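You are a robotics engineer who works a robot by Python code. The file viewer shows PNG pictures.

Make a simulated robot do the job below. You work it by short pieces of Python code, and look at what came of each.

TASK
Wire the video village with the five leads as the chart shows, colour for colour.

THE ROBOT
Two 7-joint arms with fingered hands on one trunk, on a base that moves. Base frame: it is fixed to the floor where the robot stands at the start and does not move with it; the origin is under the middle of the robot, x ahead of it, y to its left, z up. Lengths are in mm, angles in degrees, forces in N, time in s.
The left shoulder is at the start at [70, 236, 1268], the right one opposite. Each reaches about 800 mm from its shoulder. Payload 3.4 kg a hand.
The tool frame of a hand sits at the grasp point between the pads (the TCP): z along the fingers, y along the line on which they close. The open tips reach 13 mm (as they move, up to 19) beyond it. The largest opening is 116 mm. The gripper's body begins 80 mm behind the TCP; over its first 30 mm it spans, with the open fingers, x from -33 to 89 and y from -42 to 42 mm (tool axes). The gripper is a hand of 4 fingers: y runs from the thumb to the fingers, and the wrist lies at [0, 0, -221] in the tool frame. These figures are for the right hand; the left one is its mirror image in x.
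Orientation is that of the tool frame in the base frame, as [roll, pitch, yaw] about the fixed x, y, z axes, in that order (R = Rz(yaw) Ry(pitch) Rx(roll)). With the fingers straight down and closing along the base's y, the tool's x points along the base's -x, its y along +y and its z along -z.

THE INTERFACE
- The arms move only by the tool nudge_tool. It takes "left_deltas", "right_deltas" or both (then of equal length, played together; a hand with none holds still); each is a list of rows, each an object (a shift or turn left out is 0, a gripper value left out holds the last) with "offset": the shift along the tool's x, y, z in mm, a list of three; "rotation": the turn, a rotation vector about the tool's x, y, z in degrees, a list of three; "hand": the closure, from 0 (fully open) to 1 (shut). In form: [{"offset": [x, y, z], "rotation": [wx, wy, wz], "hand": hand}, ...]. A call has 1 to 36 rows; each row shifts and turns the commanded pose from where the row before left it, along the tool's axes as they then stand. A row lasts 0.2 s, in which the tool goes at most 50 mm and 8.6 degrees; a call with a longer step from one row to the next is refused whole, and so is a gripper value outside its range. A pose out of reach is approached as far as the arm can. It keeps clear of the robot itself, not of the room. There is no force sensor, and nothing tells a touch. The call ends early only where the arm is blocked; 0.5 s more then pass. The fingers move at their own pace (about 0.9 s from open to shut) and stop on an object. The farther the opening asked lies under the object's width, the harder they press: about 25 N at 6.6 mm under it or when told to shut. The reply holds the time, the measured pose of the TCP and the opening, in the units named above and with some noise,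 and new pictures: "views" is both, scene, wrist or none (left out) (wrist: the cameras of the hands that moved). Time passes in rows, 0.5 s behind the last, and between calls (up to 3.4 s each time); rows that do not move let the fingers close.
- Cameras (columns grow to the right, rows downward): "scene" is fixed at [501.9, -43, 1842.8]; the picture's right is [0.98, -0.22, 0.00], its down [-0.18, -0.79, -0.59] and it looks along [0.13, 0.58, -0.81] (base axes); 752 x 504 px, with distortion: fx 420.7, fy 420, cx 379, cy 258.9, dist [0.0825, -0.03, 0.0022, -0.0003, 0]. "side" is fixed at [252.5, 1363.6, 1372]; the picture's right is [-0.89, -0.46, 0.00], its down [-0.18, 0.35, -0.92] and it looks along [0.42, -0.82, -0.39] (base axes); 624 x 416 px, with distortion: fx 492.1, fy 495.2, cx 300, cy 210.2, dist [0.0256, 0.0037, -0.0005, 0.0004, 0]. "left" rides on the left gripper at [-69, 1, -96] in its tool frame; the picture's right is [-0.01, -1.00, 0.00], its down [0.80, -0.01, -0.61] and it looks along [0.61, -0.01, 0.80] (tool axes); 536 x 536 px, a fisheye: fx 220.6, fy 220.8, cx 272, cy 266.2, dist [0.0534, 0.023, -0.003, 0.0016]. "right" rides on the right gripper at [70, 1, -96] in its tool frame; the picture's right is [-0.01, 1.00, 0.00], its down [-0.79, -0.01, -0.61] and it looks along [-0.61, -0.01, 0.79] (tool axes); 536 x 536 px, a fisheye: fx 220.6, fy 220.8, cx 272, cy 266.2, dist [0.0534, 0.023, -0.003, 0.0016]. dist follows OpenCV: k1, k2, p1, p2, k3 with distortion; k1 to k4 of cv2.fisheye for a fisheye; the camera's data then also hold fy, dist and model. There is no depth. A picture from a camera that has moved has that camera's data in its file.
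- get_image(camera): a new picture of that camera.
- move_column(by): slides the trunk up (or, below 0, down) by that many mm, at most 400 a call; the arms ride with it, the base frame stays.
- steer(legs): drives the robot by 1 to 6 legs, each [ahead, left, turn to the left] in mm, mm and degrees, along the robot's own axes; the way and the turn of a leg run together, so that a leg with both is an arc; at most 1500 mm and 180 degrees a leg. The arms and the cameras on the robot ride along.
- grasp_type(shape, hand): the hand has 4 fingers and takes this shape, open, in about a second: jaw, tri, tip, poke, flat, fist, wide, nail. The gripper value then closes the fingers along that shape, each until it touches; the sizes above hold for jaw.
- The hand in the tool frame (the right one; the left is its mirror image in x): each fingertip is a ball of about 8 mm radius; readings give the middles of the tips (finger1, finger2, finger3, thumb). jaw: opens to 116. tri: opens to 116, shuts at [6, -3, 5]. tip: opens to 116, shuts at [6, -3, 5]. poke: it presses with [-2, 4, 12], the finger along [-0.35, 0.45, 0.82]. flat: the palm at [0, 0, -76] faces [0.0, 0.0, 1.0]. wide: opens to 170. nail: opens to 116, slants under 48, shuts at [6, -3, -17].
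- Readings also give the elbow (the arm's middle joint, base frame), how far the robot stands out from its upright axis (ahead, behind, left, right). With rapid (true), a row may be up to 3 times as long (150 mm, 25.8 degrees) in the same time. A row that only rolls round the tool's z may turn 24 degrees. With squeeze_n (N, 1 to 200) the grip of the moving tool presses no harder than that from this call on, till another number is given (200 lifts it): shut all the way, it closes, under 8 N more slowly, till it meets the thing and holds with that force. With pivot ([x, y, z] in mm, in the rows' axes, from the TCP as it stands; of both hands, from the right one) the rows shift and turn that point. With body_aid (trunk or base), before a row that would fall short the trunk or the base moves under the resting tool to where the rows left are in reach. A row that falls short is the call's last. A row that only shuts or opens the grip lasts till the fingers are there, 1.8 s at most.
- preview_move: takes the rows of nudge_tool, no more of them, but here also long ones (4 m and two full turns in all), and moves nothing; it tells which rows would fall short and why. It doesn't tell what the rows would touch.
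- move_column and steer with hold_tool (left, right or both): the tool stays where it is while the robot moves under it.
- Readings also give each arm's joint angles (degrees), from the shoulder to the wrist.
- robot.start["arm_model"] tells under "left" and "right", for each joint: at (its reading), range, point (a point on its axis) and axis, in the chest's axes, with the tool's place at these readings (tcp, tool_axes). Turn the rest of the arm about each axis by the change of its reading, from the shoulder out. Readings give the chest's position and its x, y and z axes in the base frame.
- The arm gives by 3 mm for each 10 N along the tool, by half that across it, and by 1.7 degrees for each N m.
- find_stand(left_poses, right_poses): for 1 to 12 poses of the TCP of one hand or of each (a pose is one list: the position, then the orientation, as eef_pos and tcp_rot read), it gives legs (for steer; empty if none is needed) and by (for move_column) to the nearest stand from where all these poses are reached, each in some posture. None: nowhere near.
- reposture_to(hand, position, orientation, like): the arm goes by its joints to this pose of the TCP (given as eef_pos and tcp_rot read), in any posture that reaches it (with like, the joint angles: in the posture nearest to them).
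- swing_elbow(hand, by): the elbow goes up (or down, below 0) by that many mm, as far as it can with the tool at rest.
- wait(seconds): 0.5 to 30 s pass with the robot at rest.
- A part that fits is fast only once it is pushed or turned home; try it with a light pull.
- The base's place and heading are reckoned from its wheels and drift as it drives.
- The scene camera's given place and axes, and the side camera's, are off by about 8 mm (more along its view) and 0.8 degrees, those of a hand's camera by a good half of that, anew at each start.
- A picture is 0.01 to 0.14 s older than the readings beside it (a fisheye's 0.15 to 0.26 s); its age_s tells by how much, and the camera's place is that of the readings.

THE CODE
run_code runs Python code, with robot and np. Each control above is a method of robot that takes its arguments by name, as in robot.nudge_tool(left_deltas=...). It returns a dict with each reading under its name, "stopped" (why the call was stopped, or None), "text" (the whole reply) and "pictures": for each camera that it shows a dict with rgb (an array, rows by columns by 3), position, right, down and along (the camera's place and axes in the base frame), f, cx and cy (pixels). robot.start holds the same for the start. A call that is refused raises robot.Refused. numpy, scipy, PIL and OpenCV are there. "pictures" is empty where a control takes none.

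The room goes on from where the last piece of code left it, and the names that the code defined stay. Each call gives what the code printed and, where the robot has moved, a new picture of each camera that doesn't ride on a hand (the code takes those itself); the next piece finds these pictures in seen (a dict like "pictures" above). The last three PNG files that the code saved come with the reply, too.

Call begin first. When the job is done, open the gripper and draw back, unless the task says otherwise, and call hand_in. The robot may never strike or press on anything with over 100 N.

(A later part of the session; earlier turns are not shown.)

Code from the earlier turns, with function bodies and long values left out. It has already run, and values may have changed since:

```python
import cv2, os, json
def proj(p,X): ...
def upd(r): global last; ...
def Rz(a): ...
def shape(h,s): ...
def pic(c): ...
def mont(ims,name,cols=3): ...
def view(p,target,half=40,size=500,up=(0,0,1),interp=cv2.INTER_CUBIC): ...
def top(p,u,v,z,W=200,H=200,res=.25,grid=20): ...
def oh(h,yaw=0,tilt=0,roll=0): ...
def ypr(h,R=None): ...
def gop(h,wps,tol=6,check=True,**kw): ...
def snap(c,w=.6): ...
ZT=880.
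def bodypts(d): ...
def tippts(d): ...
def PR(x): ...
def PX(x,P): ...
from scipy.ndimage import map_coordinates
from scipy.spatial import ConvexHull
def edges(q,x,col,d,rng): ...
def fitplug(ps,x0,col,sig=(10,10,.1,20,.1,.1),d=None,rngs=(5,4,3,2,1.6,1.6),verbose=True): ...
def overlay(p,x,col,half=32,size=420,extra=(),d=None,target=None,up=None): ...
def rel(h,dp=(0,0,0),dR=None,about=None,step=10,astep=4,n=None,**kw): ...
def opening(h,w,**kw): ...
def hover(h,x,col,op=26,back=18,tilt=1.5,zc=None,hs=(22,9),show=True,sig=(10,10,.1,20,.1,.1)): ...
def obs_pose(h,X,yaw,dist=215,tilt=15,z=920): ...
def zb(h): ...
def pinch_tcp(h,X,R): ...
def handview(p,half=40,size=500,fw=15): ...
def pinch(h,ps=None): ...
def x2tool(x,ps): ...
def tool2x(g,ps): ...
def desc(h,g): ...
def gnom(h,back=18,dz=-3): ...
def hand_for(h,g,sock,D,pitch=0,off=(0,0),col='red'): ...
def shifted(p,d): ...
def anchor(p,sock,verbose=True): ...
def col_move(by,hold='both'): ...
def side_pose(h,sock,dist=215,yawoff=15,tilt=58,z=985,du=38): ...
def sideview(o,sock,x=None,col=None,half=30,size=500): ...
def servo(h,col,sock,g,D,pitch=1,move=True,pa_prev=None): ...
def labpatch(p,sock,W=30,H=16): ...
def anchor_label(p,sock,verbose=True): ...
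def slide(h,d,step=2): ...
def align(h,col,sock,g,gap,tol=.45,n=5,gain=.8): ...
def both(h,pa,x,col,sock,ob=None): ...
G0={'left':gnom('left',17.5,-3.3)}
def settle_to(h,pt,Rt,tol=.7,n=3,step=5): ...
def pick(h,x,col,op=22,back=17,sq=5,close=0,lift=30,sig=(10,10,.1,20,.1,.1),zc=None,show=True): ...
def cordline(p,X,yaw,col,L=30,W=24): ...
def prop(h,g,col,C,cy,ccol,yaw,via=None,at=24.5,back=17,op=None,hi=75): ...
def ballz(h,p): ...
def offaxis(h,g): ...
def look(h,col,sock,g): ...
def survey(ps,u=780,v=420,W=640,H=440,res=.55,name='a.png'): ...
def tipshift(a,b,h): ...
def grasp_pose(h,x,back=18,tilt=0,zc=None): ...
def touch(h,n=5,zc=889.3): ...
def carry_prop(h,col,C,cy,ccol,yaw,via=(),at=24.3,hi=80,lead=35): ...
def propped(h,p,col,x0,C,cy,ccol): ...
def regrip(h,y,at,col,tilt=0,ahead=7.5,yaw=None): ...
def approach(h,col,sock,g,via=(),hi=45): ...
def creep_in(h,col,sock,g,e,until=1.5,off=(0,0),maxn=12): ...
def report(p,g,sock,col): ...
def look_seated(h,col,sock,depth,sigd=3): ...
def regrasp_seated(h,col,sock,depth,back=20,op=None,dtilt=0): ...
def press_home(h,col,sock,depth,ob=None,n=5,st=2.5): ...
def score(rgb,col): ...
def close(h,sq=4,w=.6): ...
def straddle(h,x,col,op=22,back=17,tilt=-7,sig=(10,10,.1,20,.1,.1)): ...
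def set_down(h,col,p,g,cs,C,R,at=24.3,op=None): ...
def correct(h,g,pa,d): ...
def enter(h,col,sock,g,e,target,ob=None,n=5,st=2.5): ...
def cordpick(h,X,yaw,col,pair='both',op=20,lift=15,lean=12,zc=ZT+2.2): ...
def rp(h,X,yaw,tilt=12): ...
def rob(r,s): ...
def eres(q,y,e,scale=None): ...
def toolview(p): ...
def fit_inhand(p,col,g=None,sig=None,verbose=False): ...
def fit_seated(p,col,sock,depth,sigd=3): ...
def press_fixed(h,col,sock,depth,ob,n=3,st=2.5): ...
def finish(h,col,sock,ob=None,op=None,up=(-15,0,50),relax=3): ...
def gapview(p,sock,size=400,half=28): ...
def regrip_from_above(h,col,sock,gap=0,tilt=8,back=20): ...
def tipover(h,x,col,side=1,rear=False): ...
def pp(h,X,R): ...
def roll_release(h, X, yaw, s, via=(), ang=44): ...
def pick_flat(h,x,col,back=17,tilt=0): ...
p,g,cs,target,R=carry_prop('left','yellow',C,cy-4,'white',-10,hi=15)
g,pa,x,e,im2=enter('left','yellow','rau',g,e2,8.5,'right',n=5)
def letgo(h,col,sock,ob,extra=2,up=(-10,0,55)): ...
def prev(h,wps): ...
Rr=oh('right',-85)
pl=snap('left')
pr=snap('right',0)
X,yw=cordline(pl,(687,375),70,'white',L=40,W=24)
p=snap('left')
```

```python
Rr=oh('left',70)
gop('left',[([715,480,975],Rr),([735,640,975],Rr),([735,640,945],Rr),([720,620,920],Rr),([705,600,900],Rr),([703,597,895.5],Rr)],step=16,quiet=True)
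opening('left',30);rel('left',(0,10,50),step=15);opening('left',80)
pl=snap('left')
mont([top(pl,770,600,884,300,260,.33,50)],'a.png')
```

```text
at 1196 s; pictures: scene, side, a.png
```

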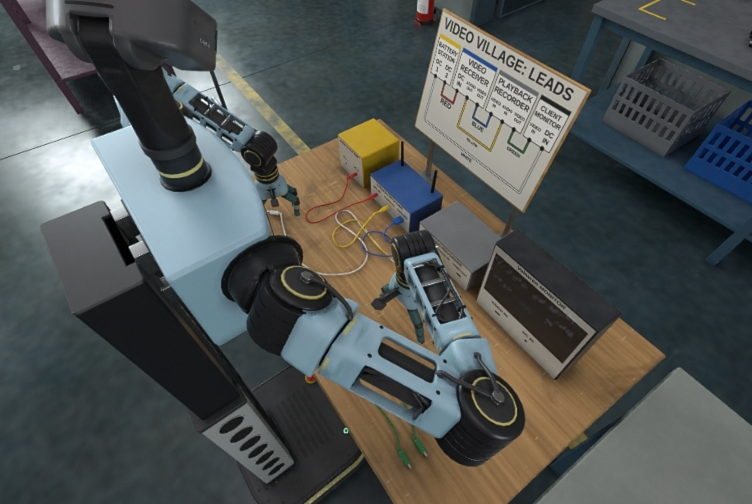

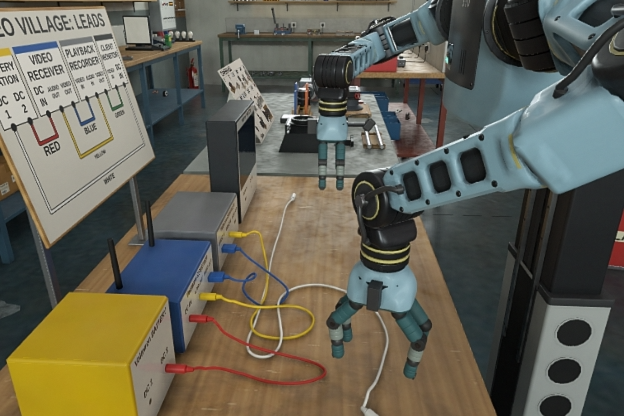

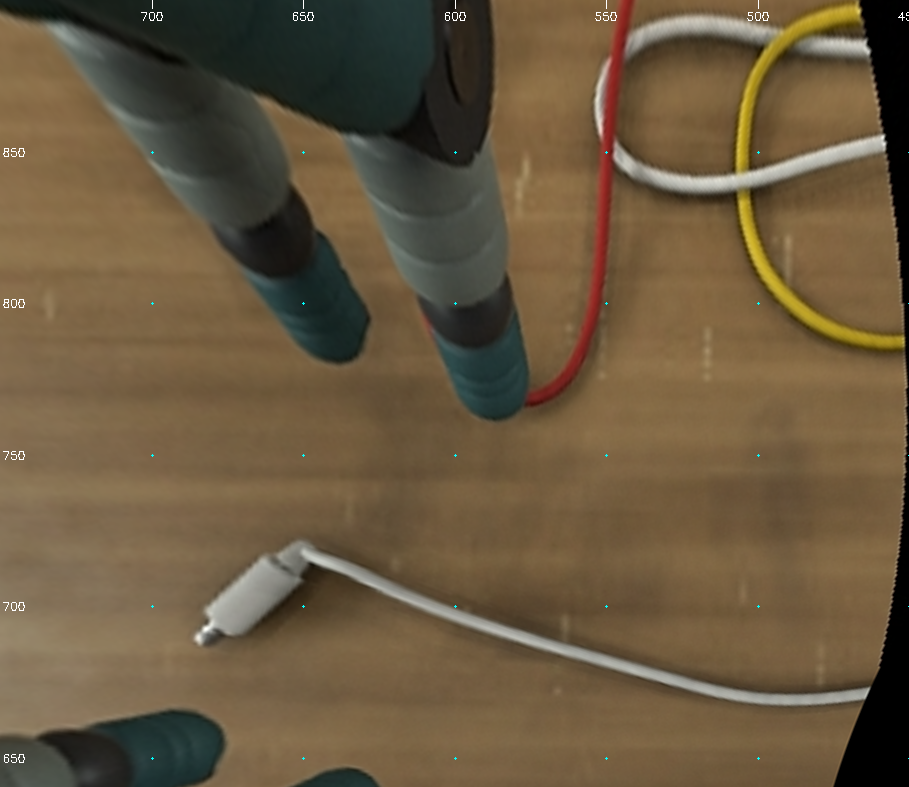

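```python
x=fitplug([pl],[697,676,886,133,0,0],'white',sig=(10,10,.1,20,.1,.1),rngs=(6,5,4,3,2,1.6))
gop('left',[([720,650,965],oh('left',100))],quiet=True)
shape('left','nail');opening('left',40)
pr2=snap('left')
a=top(pr2,770,620,884,200,200,.33,20)
x,p=straddle('left',x,'white',op=22,back=15,tilt=-7)
mont([a,overlay(p,x,'white',40,600)],'a.png')
```

```text
white fit [694.33 674.83 886.05 132.05  -0.    -0.01] n [63] rms 0.22 mean -0.18
white fit [694.52 674.37 886.08 131.76  -0.    -0.01] n [60] rms 0.11 mean -0.08
  to grasp [  0.04   0.5  -20.92] ypr [131.86  -6.71   0.03]
white fit [695.61 676.67 886.09 131.52  -0.01  -0.01] n [47] rms 0.07 mean -0.03
  to grasp [ 0.64  0.05 -4.39] ypr [131.71  -6.84  -0.  ]
  touch [892.2 889.6 889.1]
white fit [694.24 675.98 886.11 132.17  -0.01  -0.01] n [42] rms 0.11 mean -0.06
  pinch in plug frame [-15.91   0.92   3.29]
at 1210 s; pictures: scene, side, b.png, a.png
```

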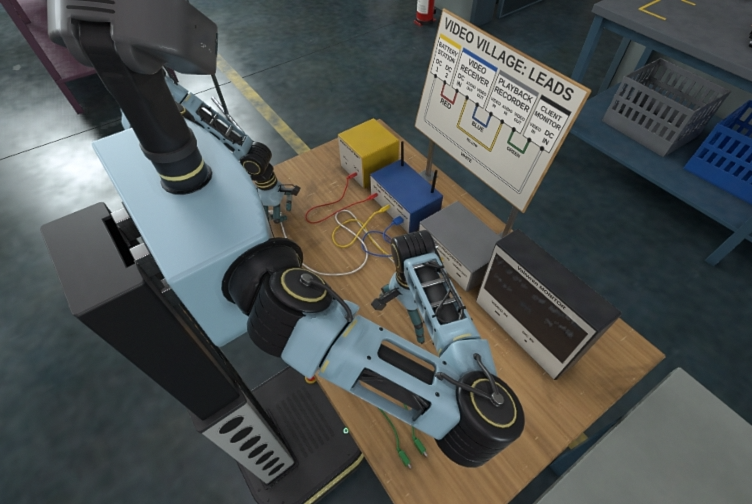

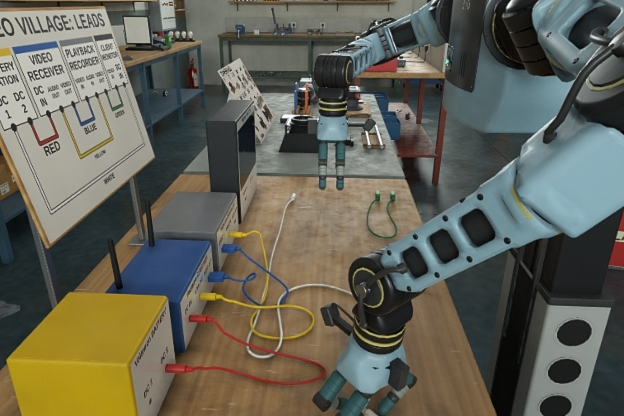

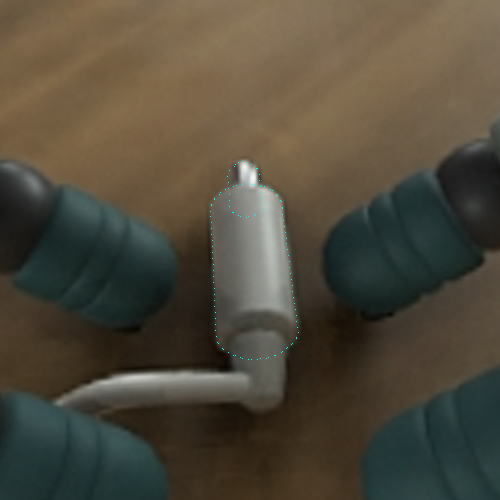

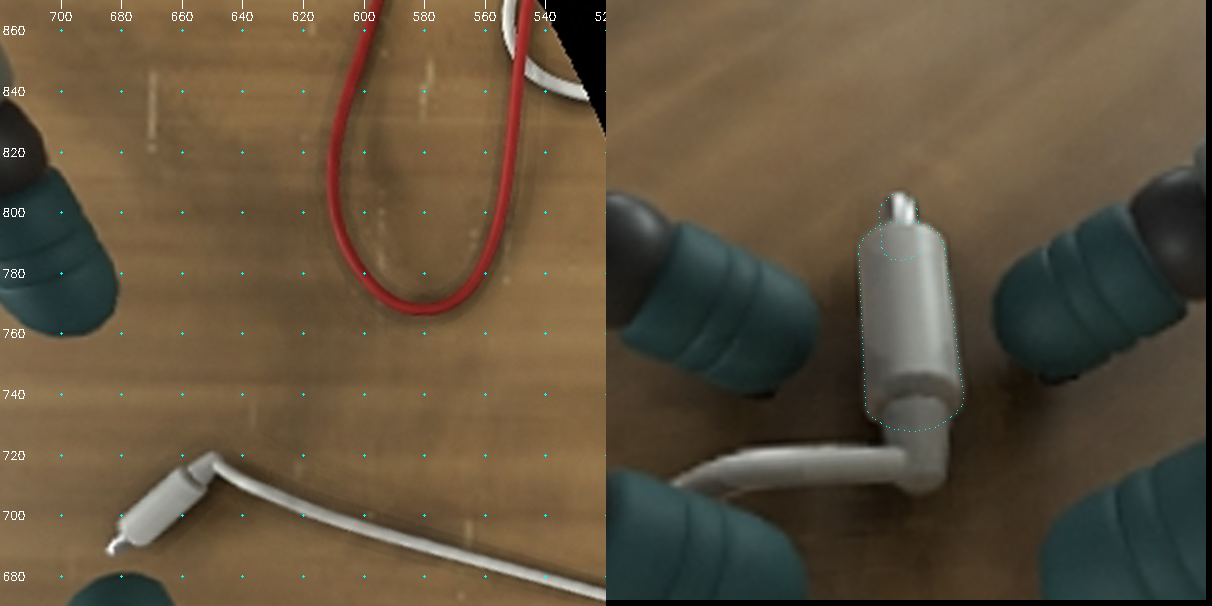

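```python
C,cy=cordline(pr2,(790,607),18,'red',L=20,W=20)
rel('left',(0,0,1.5));opening('left',3,squeeze_n=4);upd(robot.wait(seconds=.5))
p,g,cs,target,R=carry_prop('left','white',C,cy,'red',110,hi=15)
print(offaxis('left',g),tool2x(g,p['pose']),cs)
mont([overlay(p,tool2x(g,p['pose']),'white',40,500,extra=[C])],'a.png')
```

```text
cord [790.31 606.03 882.2 ] yaw 23.0 w 4.2 ok 80 sd 0.32
Traceback (most recent call last):
  File "code137", line 3, in <module>
    p,g,cs,target,R=carry_prop('left','white',C,cy,'red',110,hi=15)
                    ~~~~~~~~~~^^^^^^^^^^^^^^^^^^^^^^^^^^^^^^^^^^^^^
  File "code59", line 34, in carry_prop
    g=fit_inhand(p,col);cs=[]
  File "code85", line 23, in fit_inhand
    if len(e)<10: raise Short('plug not seen in the hand')
                  ^^^^^^^^^^^^^^^^^^^^^^^^^^^^^^^^^^^^^^^^
Short: plug not seen in the hand
at 1215 s; pictures: scene, side, a.png
```

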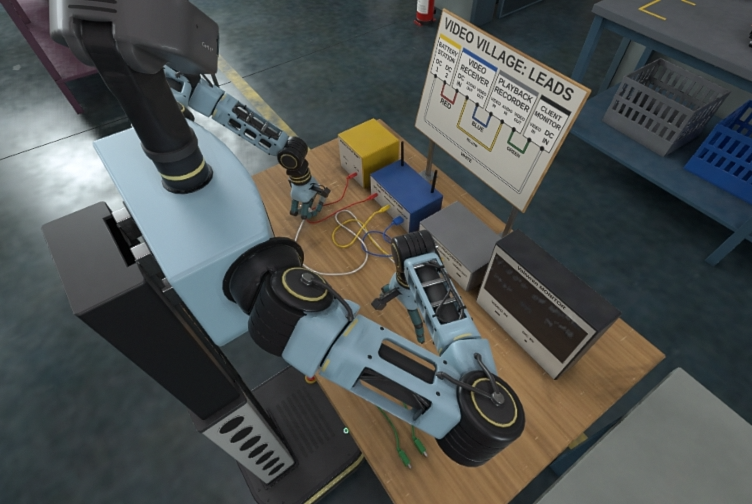

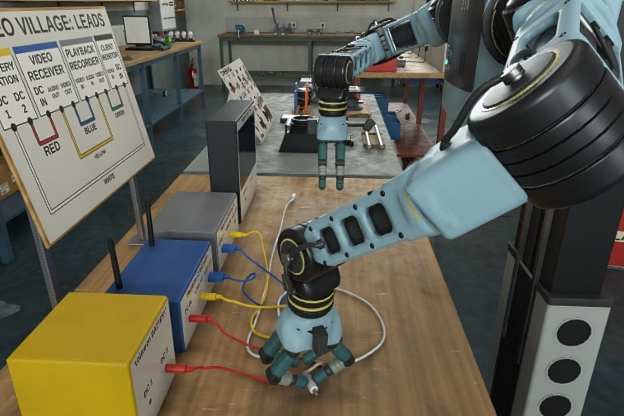

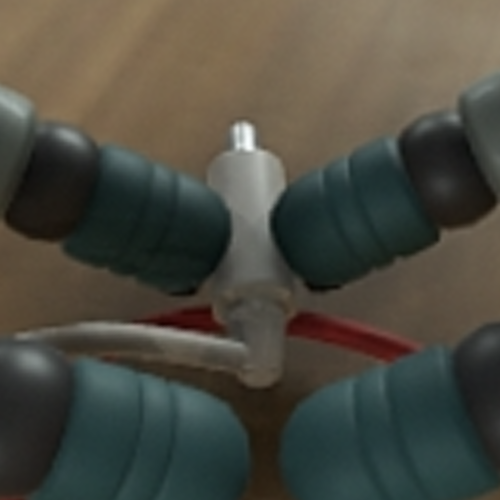

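```python
p=snap('left',0);g=G0['left'];y=tool2x(g,p['pose']);print(y,ypr('left'))
cs=[]
for s in(-1,1):
    try: cs.append(cordline(p,C+Rz(cy)[:,0]*s*11,cy,'red',L=8,W=16)[0])
    except Exception as ex: print('hidden')
R=oh('left',cy+90,-7)
ax=Rz(y[3])[:,0]
d=ax*((C-y[:3])@ax+23);d[2]=ZT+4.4+6+1.5-PX(y,(-23,0,0))[2];print(d,[(c-C)@ax for c in cs])
rel('left',d*[1,1,0]);rel('left',d*[0,0,1],step=3);p1=snap('left',.5)
opening('left',18);p2=snap('left',.5)
mont([overlay(p,y,'white',32,450,extra=[C]),handview(p1,32,450),handview(p2,32,450)],'a.png',3)
```

```text
[782.29 627.3  895.07 113.03  -0.02  -0.18] [112.64  -7.    -0.3 ]
  cord [779.28 603.88 882.2 ] yaw 19.8 w 3.1 ok 14 sd 0.10
  cord [800.67 609.78 882.2 ] yaw 9.4 w 4.3 ok 32 sd 0.28
[-0.11  0.26 -3.18] [np.float64(2.3390060881902244), np.float64(-0.6069264237898437)]
at 1219 s; pictures: scene, side, a.png
```

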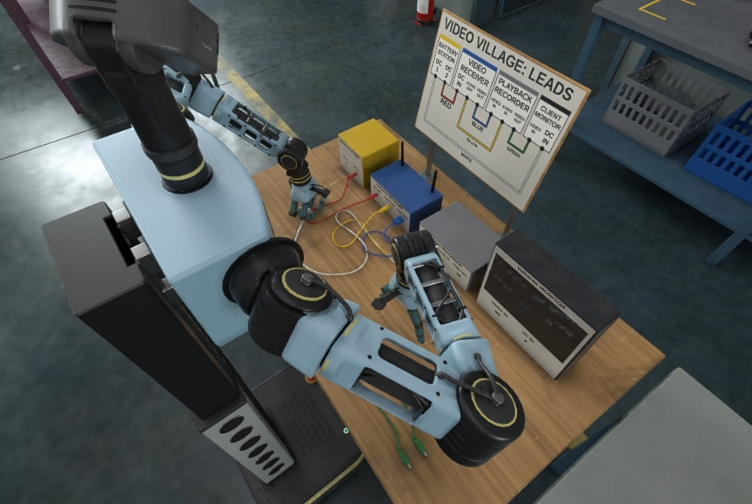

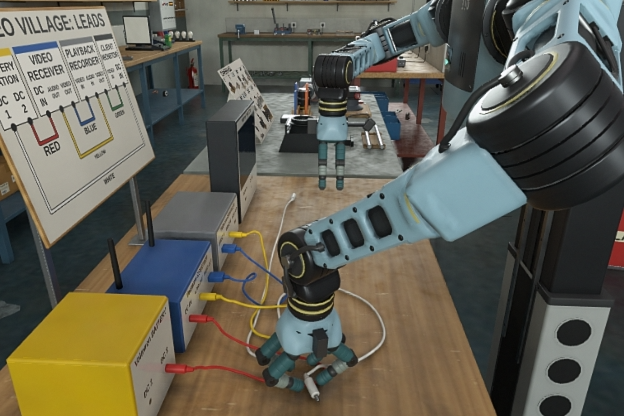

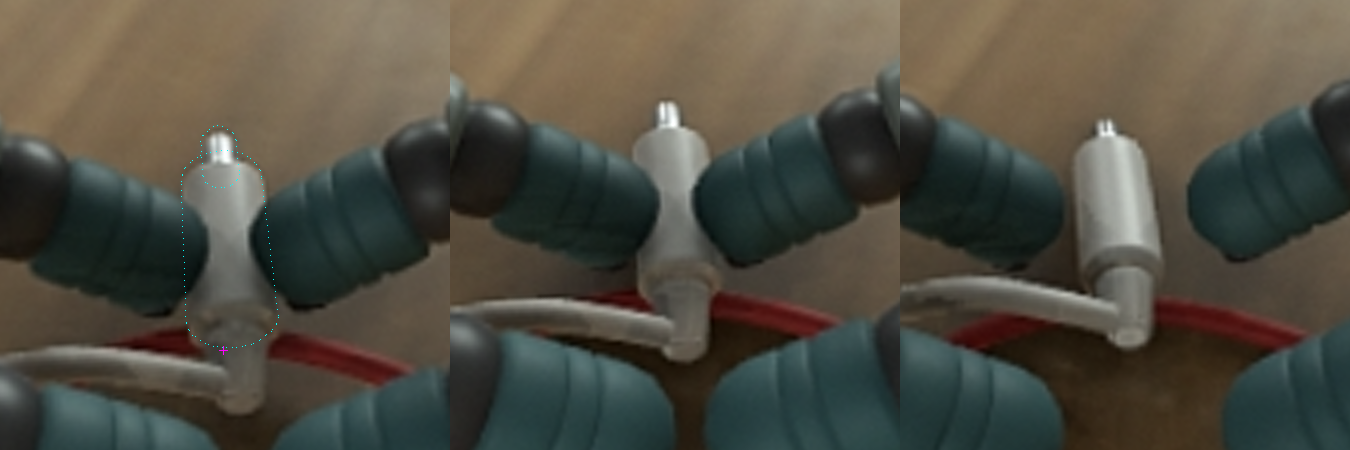

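```python
from scipy.ndimage import gaussian_filter1d
_edges=edges if '_edges' not in globals() else _edges
def edges(q,x,col,d,rng):
    if col!='white': return _edges(q,x,col,d,rng)
    P=bodypts(d);uv=proj(q,PX(x,P));hv=ConvexHull(uv).vertices;cen=uv.mean(0)
    mm=q['f']/np.linalg.norm(x[:3]-q['position']);out=[];ts=np.linspace(-rng-.6,rng+.6,49)*mm;dt=(ts[1]-ts[0])/mm
    rl=proj(q,PX(x,[(-d['L']+1,0,0),(-d['L']-10,0,0)]));tp=proj(q,PX(x,[(0,0,0),(d['tip'],0,0)]))
    if 'lg' not in q:
        L=np.log(cv2.GaussianBlur(q['fl'],(0,0),1.2)+12);q['lg']=np.dstack([L.mean(-1),3*(L[...,2]-L[...,0])])
    def sd(m,s):
        t=np.clip((m-s[0])@(s[1]-s[0])/np.sum((s[1]-s[0])**2),0,1);return np.linalg.norm(m-s[0]-t*(s[1]-s[0]))
    for a,b in zip(hv,np.roll(hv,-1)):
        e=uv[b]-uv[a];l=np.linalg.norm(e)
        if l<.3*mm: continue
        n=np.array([e[1],-e[0]])/l
        if n@(uv[a]-cen)<0: n=-n
        k=max(1,int(round(l/mm)))
        for s in (np.arange(k)+.5)/k:
            m=uv[a]+s*e
            if sd(m,rl)<4.6*mm or sd(m,tp)<2.2*mm: continue
            pts=m+ts[:,None]*n;c=[pts[:,1],pts[:,0]]
            fm=map_coordinates(q['fm'],c,order=1)
            if fm[np.abs(ts)<1.3*mm].max()>.3: continue
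            pr_=np.array([map_coordinates(q['lg'][...,ch],c,order=1) for ch in range(2)]).T
            gr=-np.gradient(pr_,dt,axis=0)
            mag=np.sqrt(np.where(gr[:,0]>0,1,.5)*gr[:,0]**2+np.maximum(gr[:,1],0)**2)*(fm<.3)
            w=mag*np.exp(-.5*(ts/mm/(rng*.9))**2);i=int(np.argmax(w))
            if i<2 or i>46 or mag[i]<.1: continue
            lo,hi=max(0,i-int(.5/dt)),min(49,i+int(.5/dt)+1);t=(ts[lo:hi]*mag[lo:hi]**3).sum()/(mag[lo:hi]**3).sum()
            out.append((P[a]+s*(P[b]-P[a]),n,m+n*t,mm,min(1,l/mm/k)*min(1,mag[i]/.25)))
    return out
y0=y.copy();y0[2]=886.2;y0[4]=-5;y0[:2]+=ax[:2]*3
y2=fitplug([p2],y0,'white',sig=(5,5,.3,10,6,.1))
cs=[cordline(p2,C+Rz(cy)[:,0]*s*11,cy,'red',L=8,W=16)[0] for s in(-1,1)]
print([(y2[:3]-c)@ax for c in cs],offaxis('left',x2tool(y2,p2['pose'])),ballz('left',p2))
yy=fitplug([p1],y,'white',sig=(5,5,3,10,6,.1))
mont([overlay(p2,y2,'white',32,500,extra=cs),overlay(p1,yy,'white',32,500)],'a.png')
```

```text
white fit [780.07 627.01 886.7  114.42 -10.46  -0.18] n [57] rms 0.22 mean -0.05
  cord [782.19 597.02 882.2 ] yaw 24.8 w 2.8 ok 10 sd 0.04
  cord [802.39 605.72 882.2 ] yaw 8.8 w 4.9 ok 32 sd 0.06
[np.float64(28.43446778202818), np.float64(28.330149020141057)] [-16.51  -1.07   4.76] 894.3781234080529
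white fit [781.95 626.87 890.88 113.22   2.28  -0.18] n [30] rms 0.27 mean -0.01
at 1219 s; pictures: a.png
```

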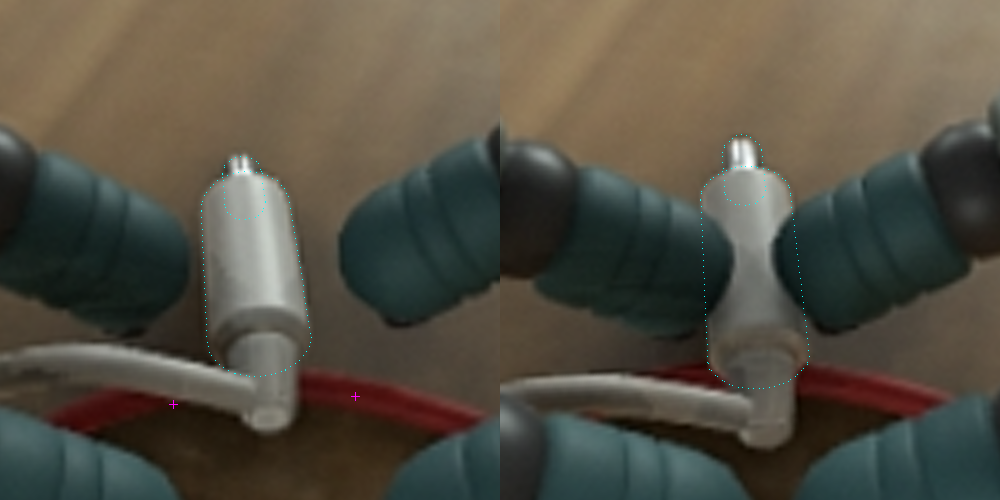

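```python
p=regrip('left',y2,26,'white',tilt=-1)
y=fitplug([p],y2,'white',sig=(5,5,.3,10,3,.1));g=x2tool(y,p['pose']);G0['left']=(g[0]*[1,0,1],g[1]);print(offaxis('left',g))
mont([overlay(p,y,'white',32,500)],'a.png')
```

```text
touch [891.  888.9 888.8]
white fit [780.13 628.95 888.1  111.74  12.43  -0.18] n [51] rms 0.57 mean -0.18
[-20.78  -0.26   5.81]
at 1225 s; pictures: scene, side, a.png
```

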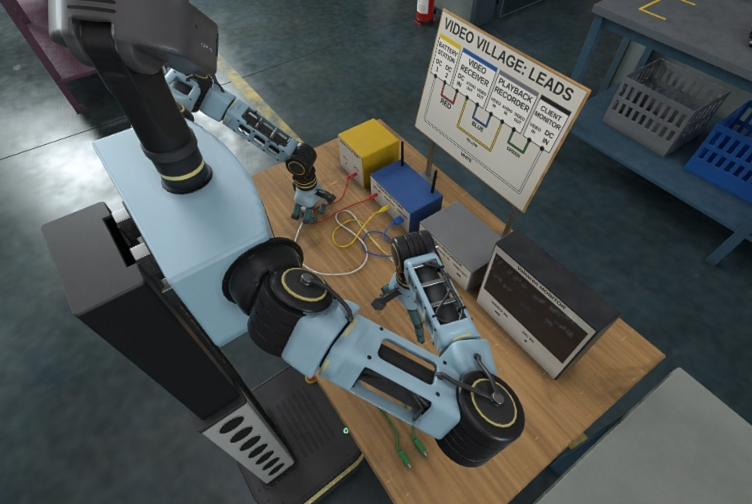

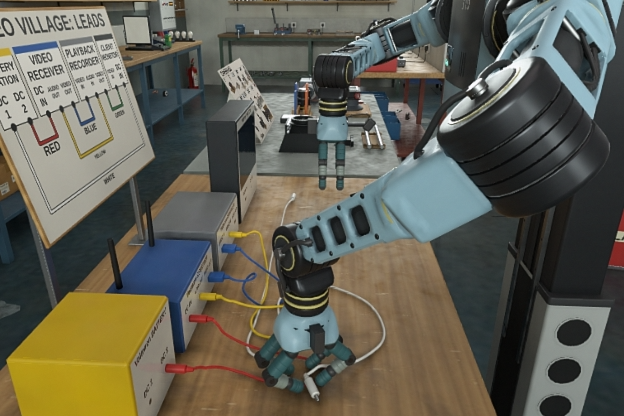

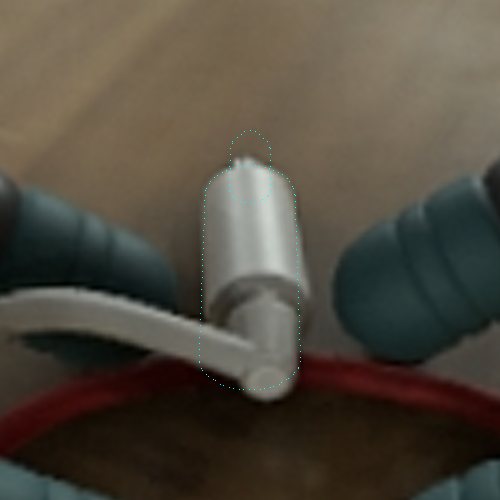

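```python
y0=y2.copy();y0[4]=-20;y0[2]=886.5
y=fitplug([p],y0,'white',sig=(5,5,.3,10,6,.1),rngs=(2.5,2,1.6,1.6));g=x2tool(y,p['pose']);print(offaxis('left',g))
ps=pic('side');ps2=pic('scene')
mont([overlay(p,y,'white',32,500),handview(p,70,500),view(ps,(785,612,890),60,500)['rgb']],'a.png',3)
```

```text
white fit [780.02 628.46 886.58 113.98 -14.44  -0.18] n [52] rms 0.25 mean -0.02
[-21.14   0.3   -2.63]
at 1225 s; pictures: a.png
```

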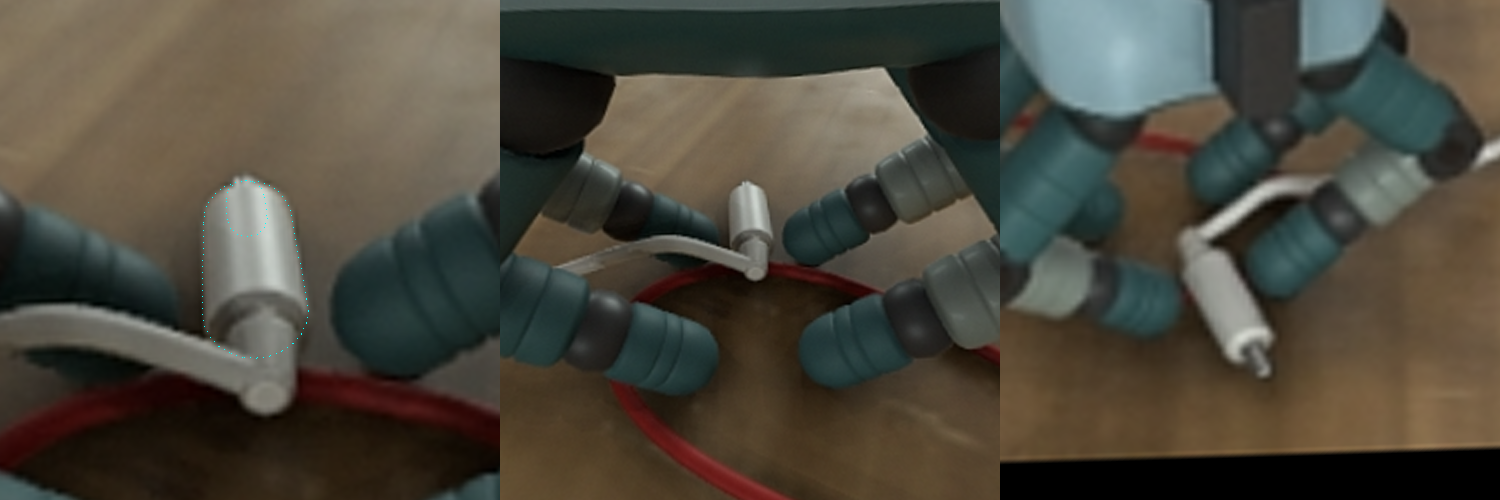

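```python
rel('left',(0,0,3.0),step=3)
for i in range(3):
    p=snap('left',.5);y=fitplug([p],y,'white',sig=(3,3,.2,10,4,.1),rngs=(2.5,2,1.6,1.6));o=offaxis('left',x2tool(y,p['pose']));print(o,ballz('left',p))
    d=PR(y)@(np.array([-16,0,0])-o)
    if abs(d[2])<.5 and np.linalg.norm(d)<1.6: break
    rel('left',d*.9,step=3)
mont([overlay(p,y,'white',32,500)],'a.png')
```

```text
white fit [780.38 627.41 886.6  113.87 -14.35  -0.17] n [53] rms 0.29 mean 0.00
[-20.73   0.33  -1.49] 890.2928047232718
white fit [780.95 627.65 886.57 114.5  -12.95  -0.17] n [53] rms 0.24 mean 0.01
[-16.82   0.19   0.38] 890.7062983671244
white fit [780.97 627.64 886.55 114.31 -13.1   -0.17] n [55] rms 0.27 mean 0.01
[-16.82   0.15   0.35] 890.7049930529109
at 1229 s; pictures: scene, side, a.png
```

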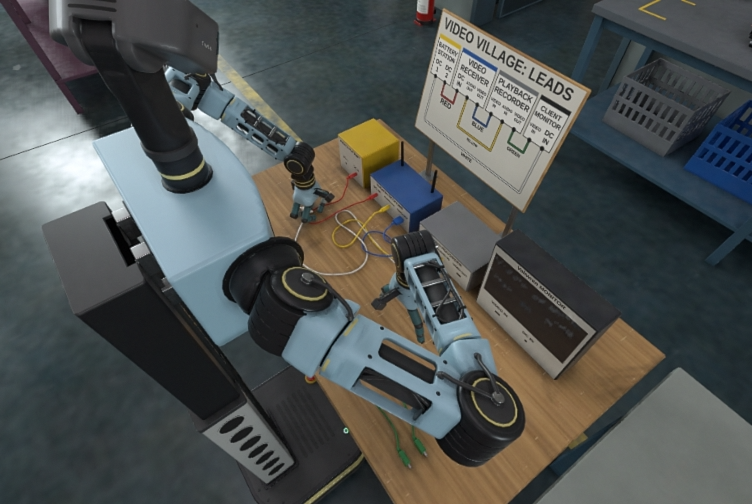

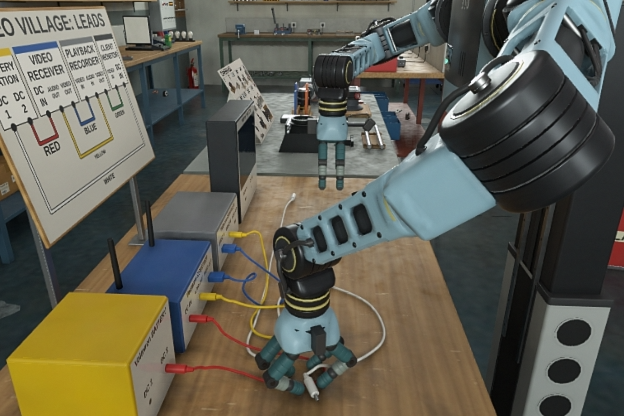

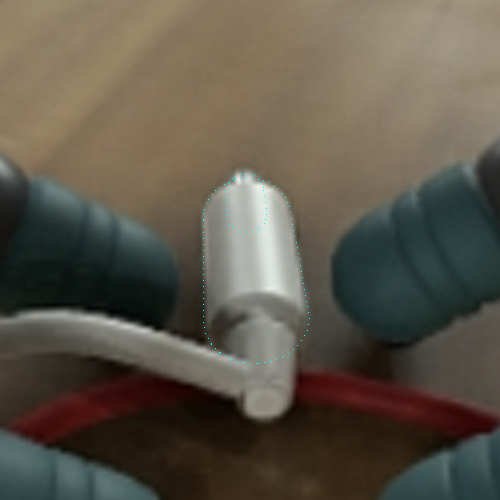

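```python
g=x2tool(y,p['pose']);G0['left']=(g[0]*[1,0,1],g[1])
opening('left',3.7,squeeze_n=6);upd(robot.wait(seconds=.6))
rel('left',(0,0,35),step=8);p=snap('left');a=handview(p,32,450)
g=fit_inhand(p,'white',verbose=True)
p=snap('left',2);g=fit_inhand(p,'white',g,verbose=True)
mont([a,overlay(p,tool2x(g,p['pose']),'white',32,450)],'a.png')
```

```text
in hand: pinch at [-16.25   1.1    0.43] yaw 0.6 pitch -10.5 roll -0.1 n 32 rms 0.27 scale 1.002
  in hand: pinch at [-16.31   0.89   0.35] yaw 0.1 pitch -11.3 roll -0.1 n 32 rms 0.31 scale 1.018
at 1234 s; pictures: scene, side, a.png
```

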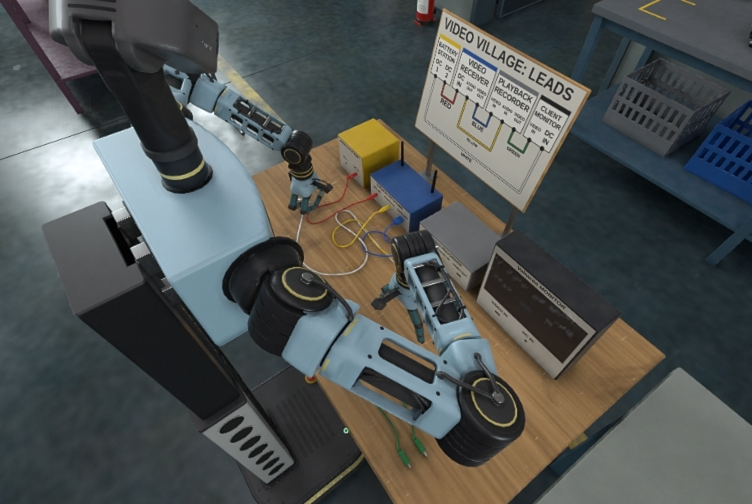

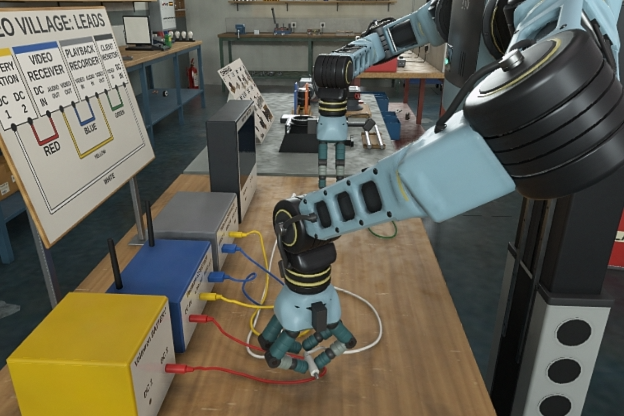

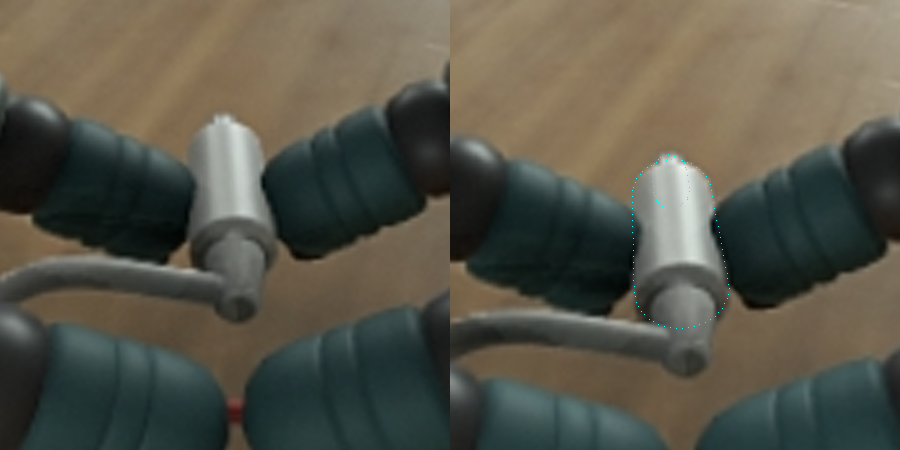

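```python
G0['left']=g
pt,Rt=hand_for('left',g,'dc1',9.5+32,0,col='white');print(pt,ypr('left',Rt))
gop('left',[([795,620,945],oh('left',95,2)),([815,660,950],oh('left',45,8)),([835,690,945],oh('left',10,11))],step=15,astep=6)
p=snap('left');g=fit_inhand(p,'white',g,verbose=True)
mont([overlay(p,tool2x(g,p['pose']),'white',32,450),handview(p,80,450)],'a.png')
```

```text
[910.89 686.88 898.64] [-1.1  11.31  0.01]
left at [835.81 689.5  943.4 ] err [ 0.81 -0.5  -1.6 ] ang 0.4 open 7.0 J [  68.   84. -103.  112.   64.  -51.  -42.] elb [ 563.  801. 1325.]
  in hand: pinch at [-14.72   0.61   0.5 ] yaw 2.3 pitch -9.1 roll -0.1 n 31 rms 0.30 scale 1.020
at 1239 s; pictures: scene, side, a.png
```

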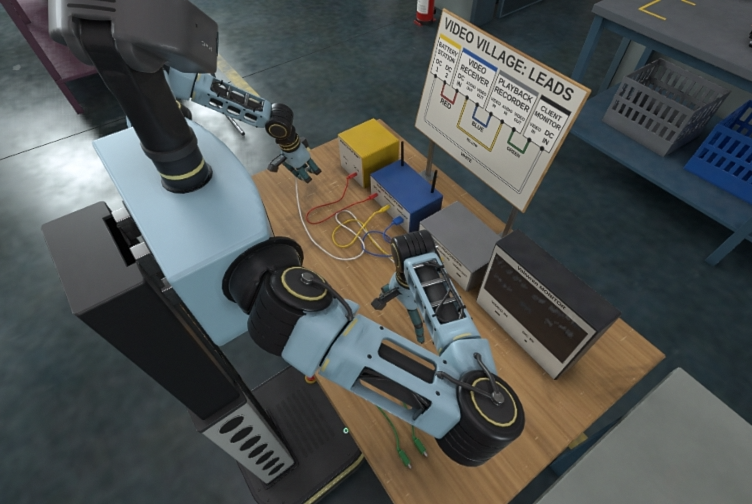

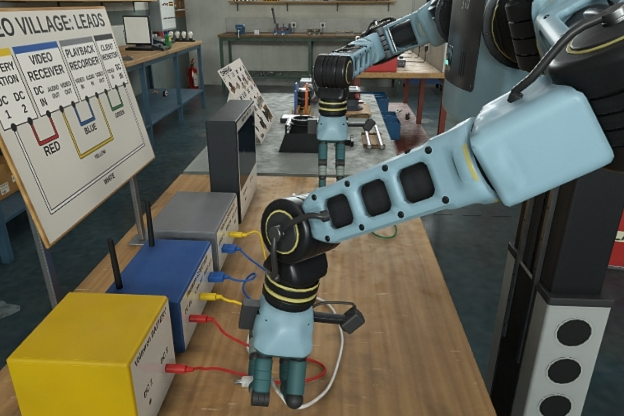

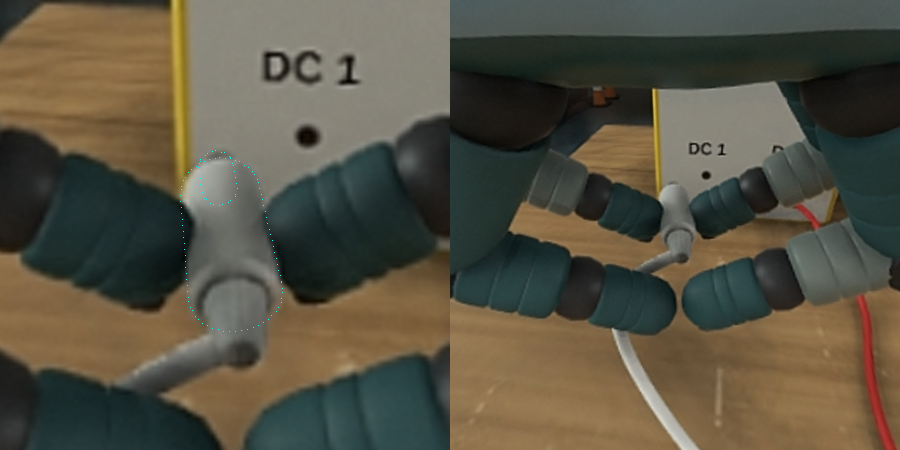

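```python
g,pa,x,e=approach('left','white','dc1',g,hi=12)
both('left',pa,x,'white','dc1')
for dist in (215,260,300):
    pm,Rm=side_pose('right','dc1',dist=dist+90,du=110,z=1050);po,Ro=side_pose('right','dc1',dist=dist,z=1000)
    print(dist,po);prev('right',[(pm,Rm),(po,Ro)])
```

```text
tip [-32.5  -0.3  -0.1] ypr -0.8 -0.4 0.2 pinch [-13.4   0.5   0.8]
  tip [-19.2  -0.5  -0.4] ypr -0.4 -0.1 -0.1 pinch [-13.    0.2   0.9]
215 [899.82 568.31 952.41]
9 every row is in reach
right fingertips at the last pose, as now bent (base frame): [[627.0, 848.0, 895.0], [590.0, 841.0, 895.0], [580.0, 911.0, 1007.0], [616.0, 917.0, 1007.0]]
260 [899.82 523.31 952.41]
9 every row is in reach
right fingertips at the last pose, as now bent (base frame): [[645.0, 806.0, 895.0], [608.0, 800.0, 895.0], [597.0, 870.0, 1007.0], [634.0, 875.0, 1007.0]]
300 [899.82 483.31 952.41]
9 every row is in reach
right fingertips at the last pose, as now bent (base frame): [[661.0, 769.0, 895.0], [623.0, 763.0, 895.0], [613.0, 833.0, 1007.0], [650.0, 838.0, 1007.0]]
at 1243 s; pictures: scene, side, a.png
```

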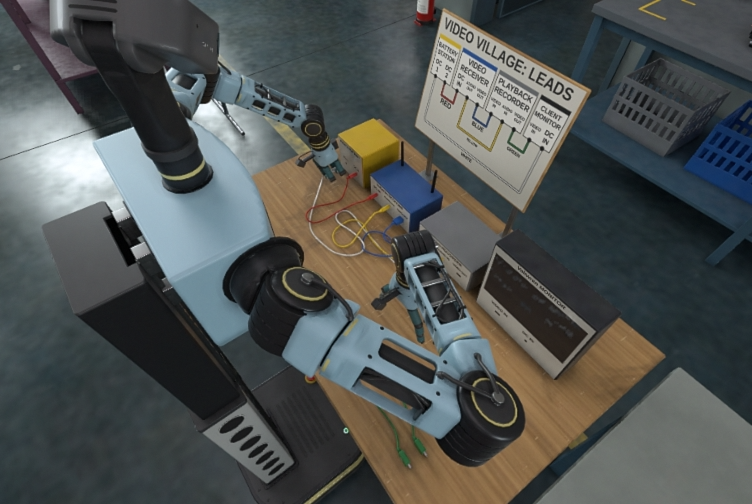

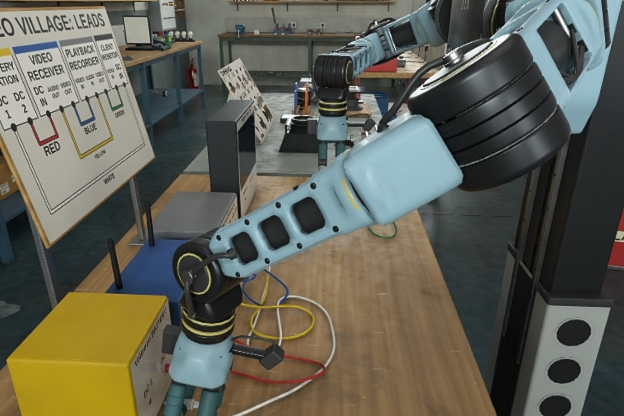

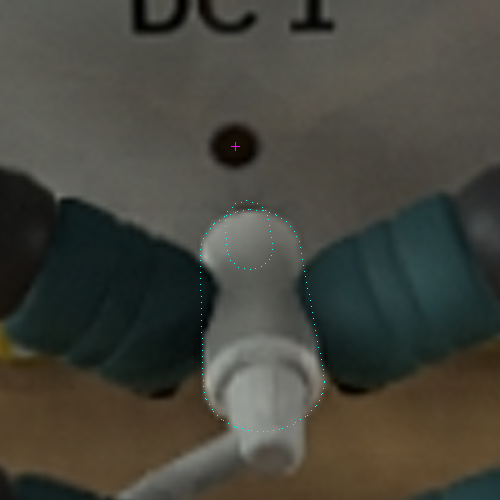

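```python
opening('right',25)
pm,Rm=side_pose('right','dc1',dist=330,du=110,z=1050);po,Ro=side_pose('right','dc1',dist=220,z=995)
gop('right',[(pm,Rm),(po,Ro)],quiet=True)
g,pa,x,e=look('left','white','dc1',g)
both('left',pa,x,'white','dc1','right')
```

```text
right at [901.97 559.3  947.7 ] err [ 2.15 -4.01  0.29] ang 0.4 open 24.4 J [  66.  -13. -119.   52.   -4.    3.  -93.] elb [ 745.  145. 1232.]
  tip [-18.6   0.5  -0.7] ypr -0.9 1.3 -0.1 pinch [-13.4   0.2   0.8]
at 1252 s; pictures: scene, side, a.png
```

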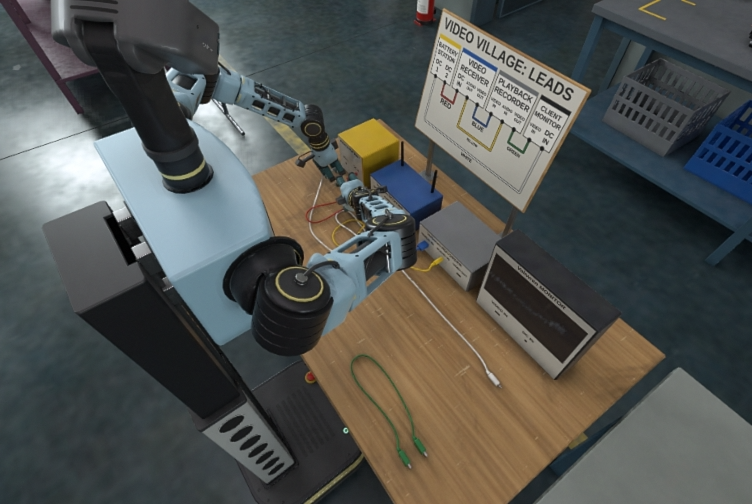

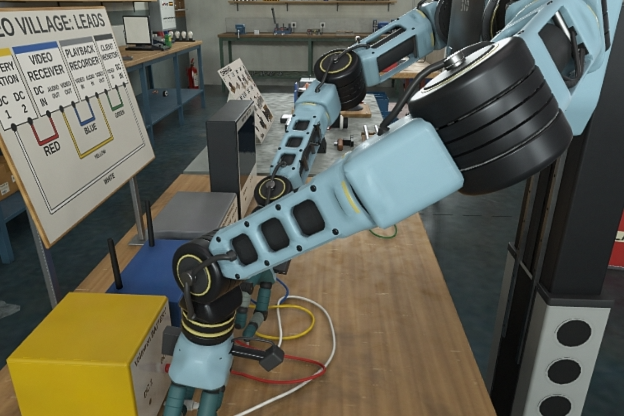

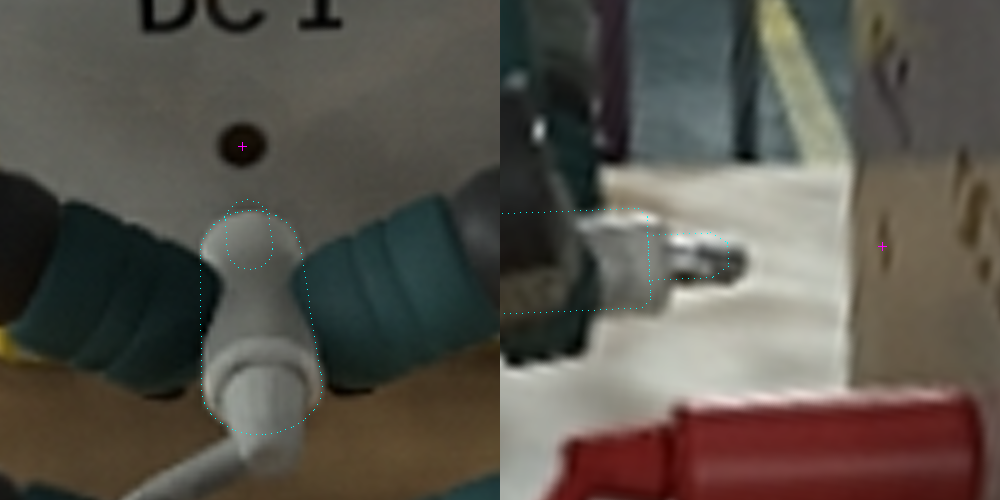

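```python
g=correct('left',g,pa,(1.9,0,-1.1));x,e=report(pa,g,'dc1','white')
g,pa,x,e=creep_in('left','white','dc1',g,e,until=-4)
both('left',pa,x,'white','dc1','right')
```

```text
tip [-16.7   0.5  -1.8] ypr -0.9 1.3 -0.1 pinch [-15.3   0.1   1.9]
  tip [-11.8  -0.7   2.1] ypr -0.6 3.0 -0.1 pinch [-14.8   0.3   1.9]
  tip [-7.1 -0.5  0.4] ypr -0.8 3.0 -0.1 pinch [-14.8   0.4   1.9]
  tip [-3.5 -1.2 -0.8] ypr -0.8 3.4 -0.1 pinch [-14.7   0.4   1.9]
at 1258 s; pictures: scene, side, a.png
```

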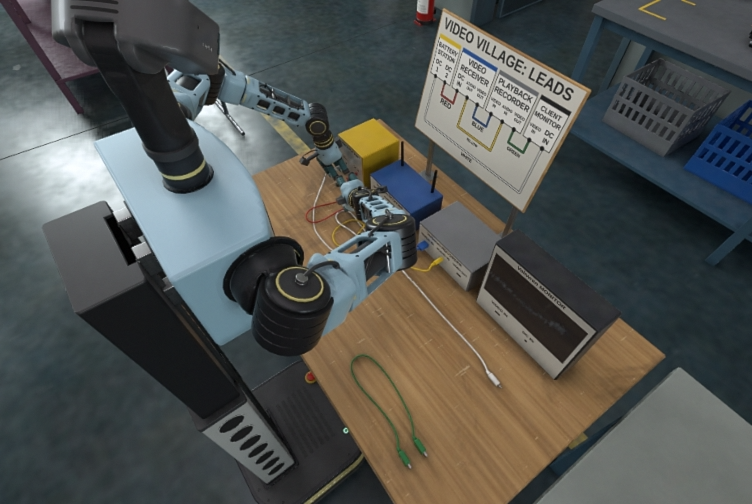

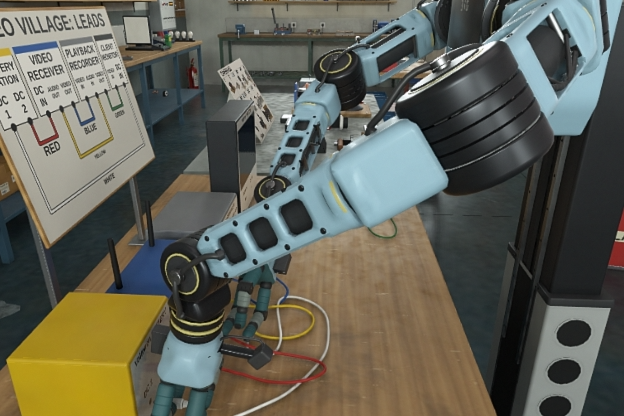

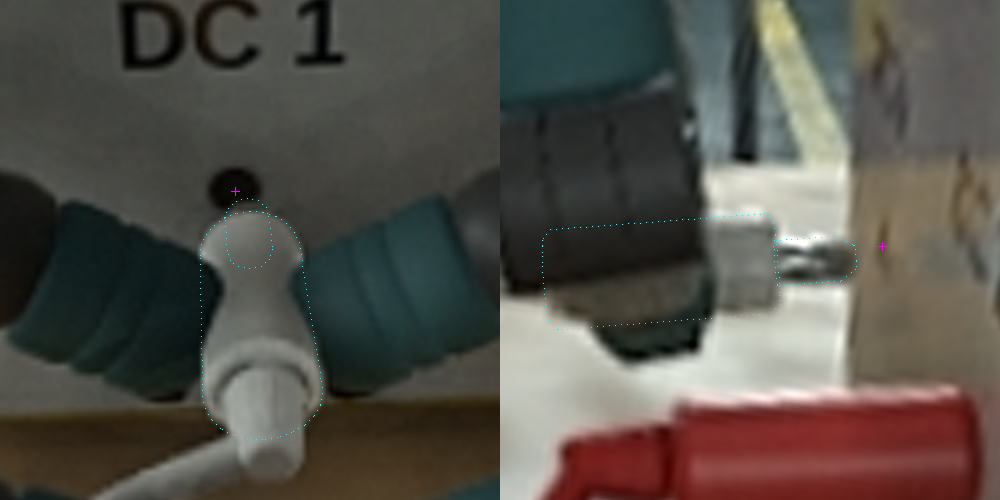

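```python
slide('left',(1.2,1.2,1.0),step=2.5);g,pa,x,e=look('left','white','dc1',g)
both('left',pa,x,'white','dc1','right')
```

```text
tip [-4.1  0.4  0.6] ypr -0.7 3.9 -0.1 pinch [-14.7   0.4   1.9]
at 1259 s; pictures: scene, side, a.png
```

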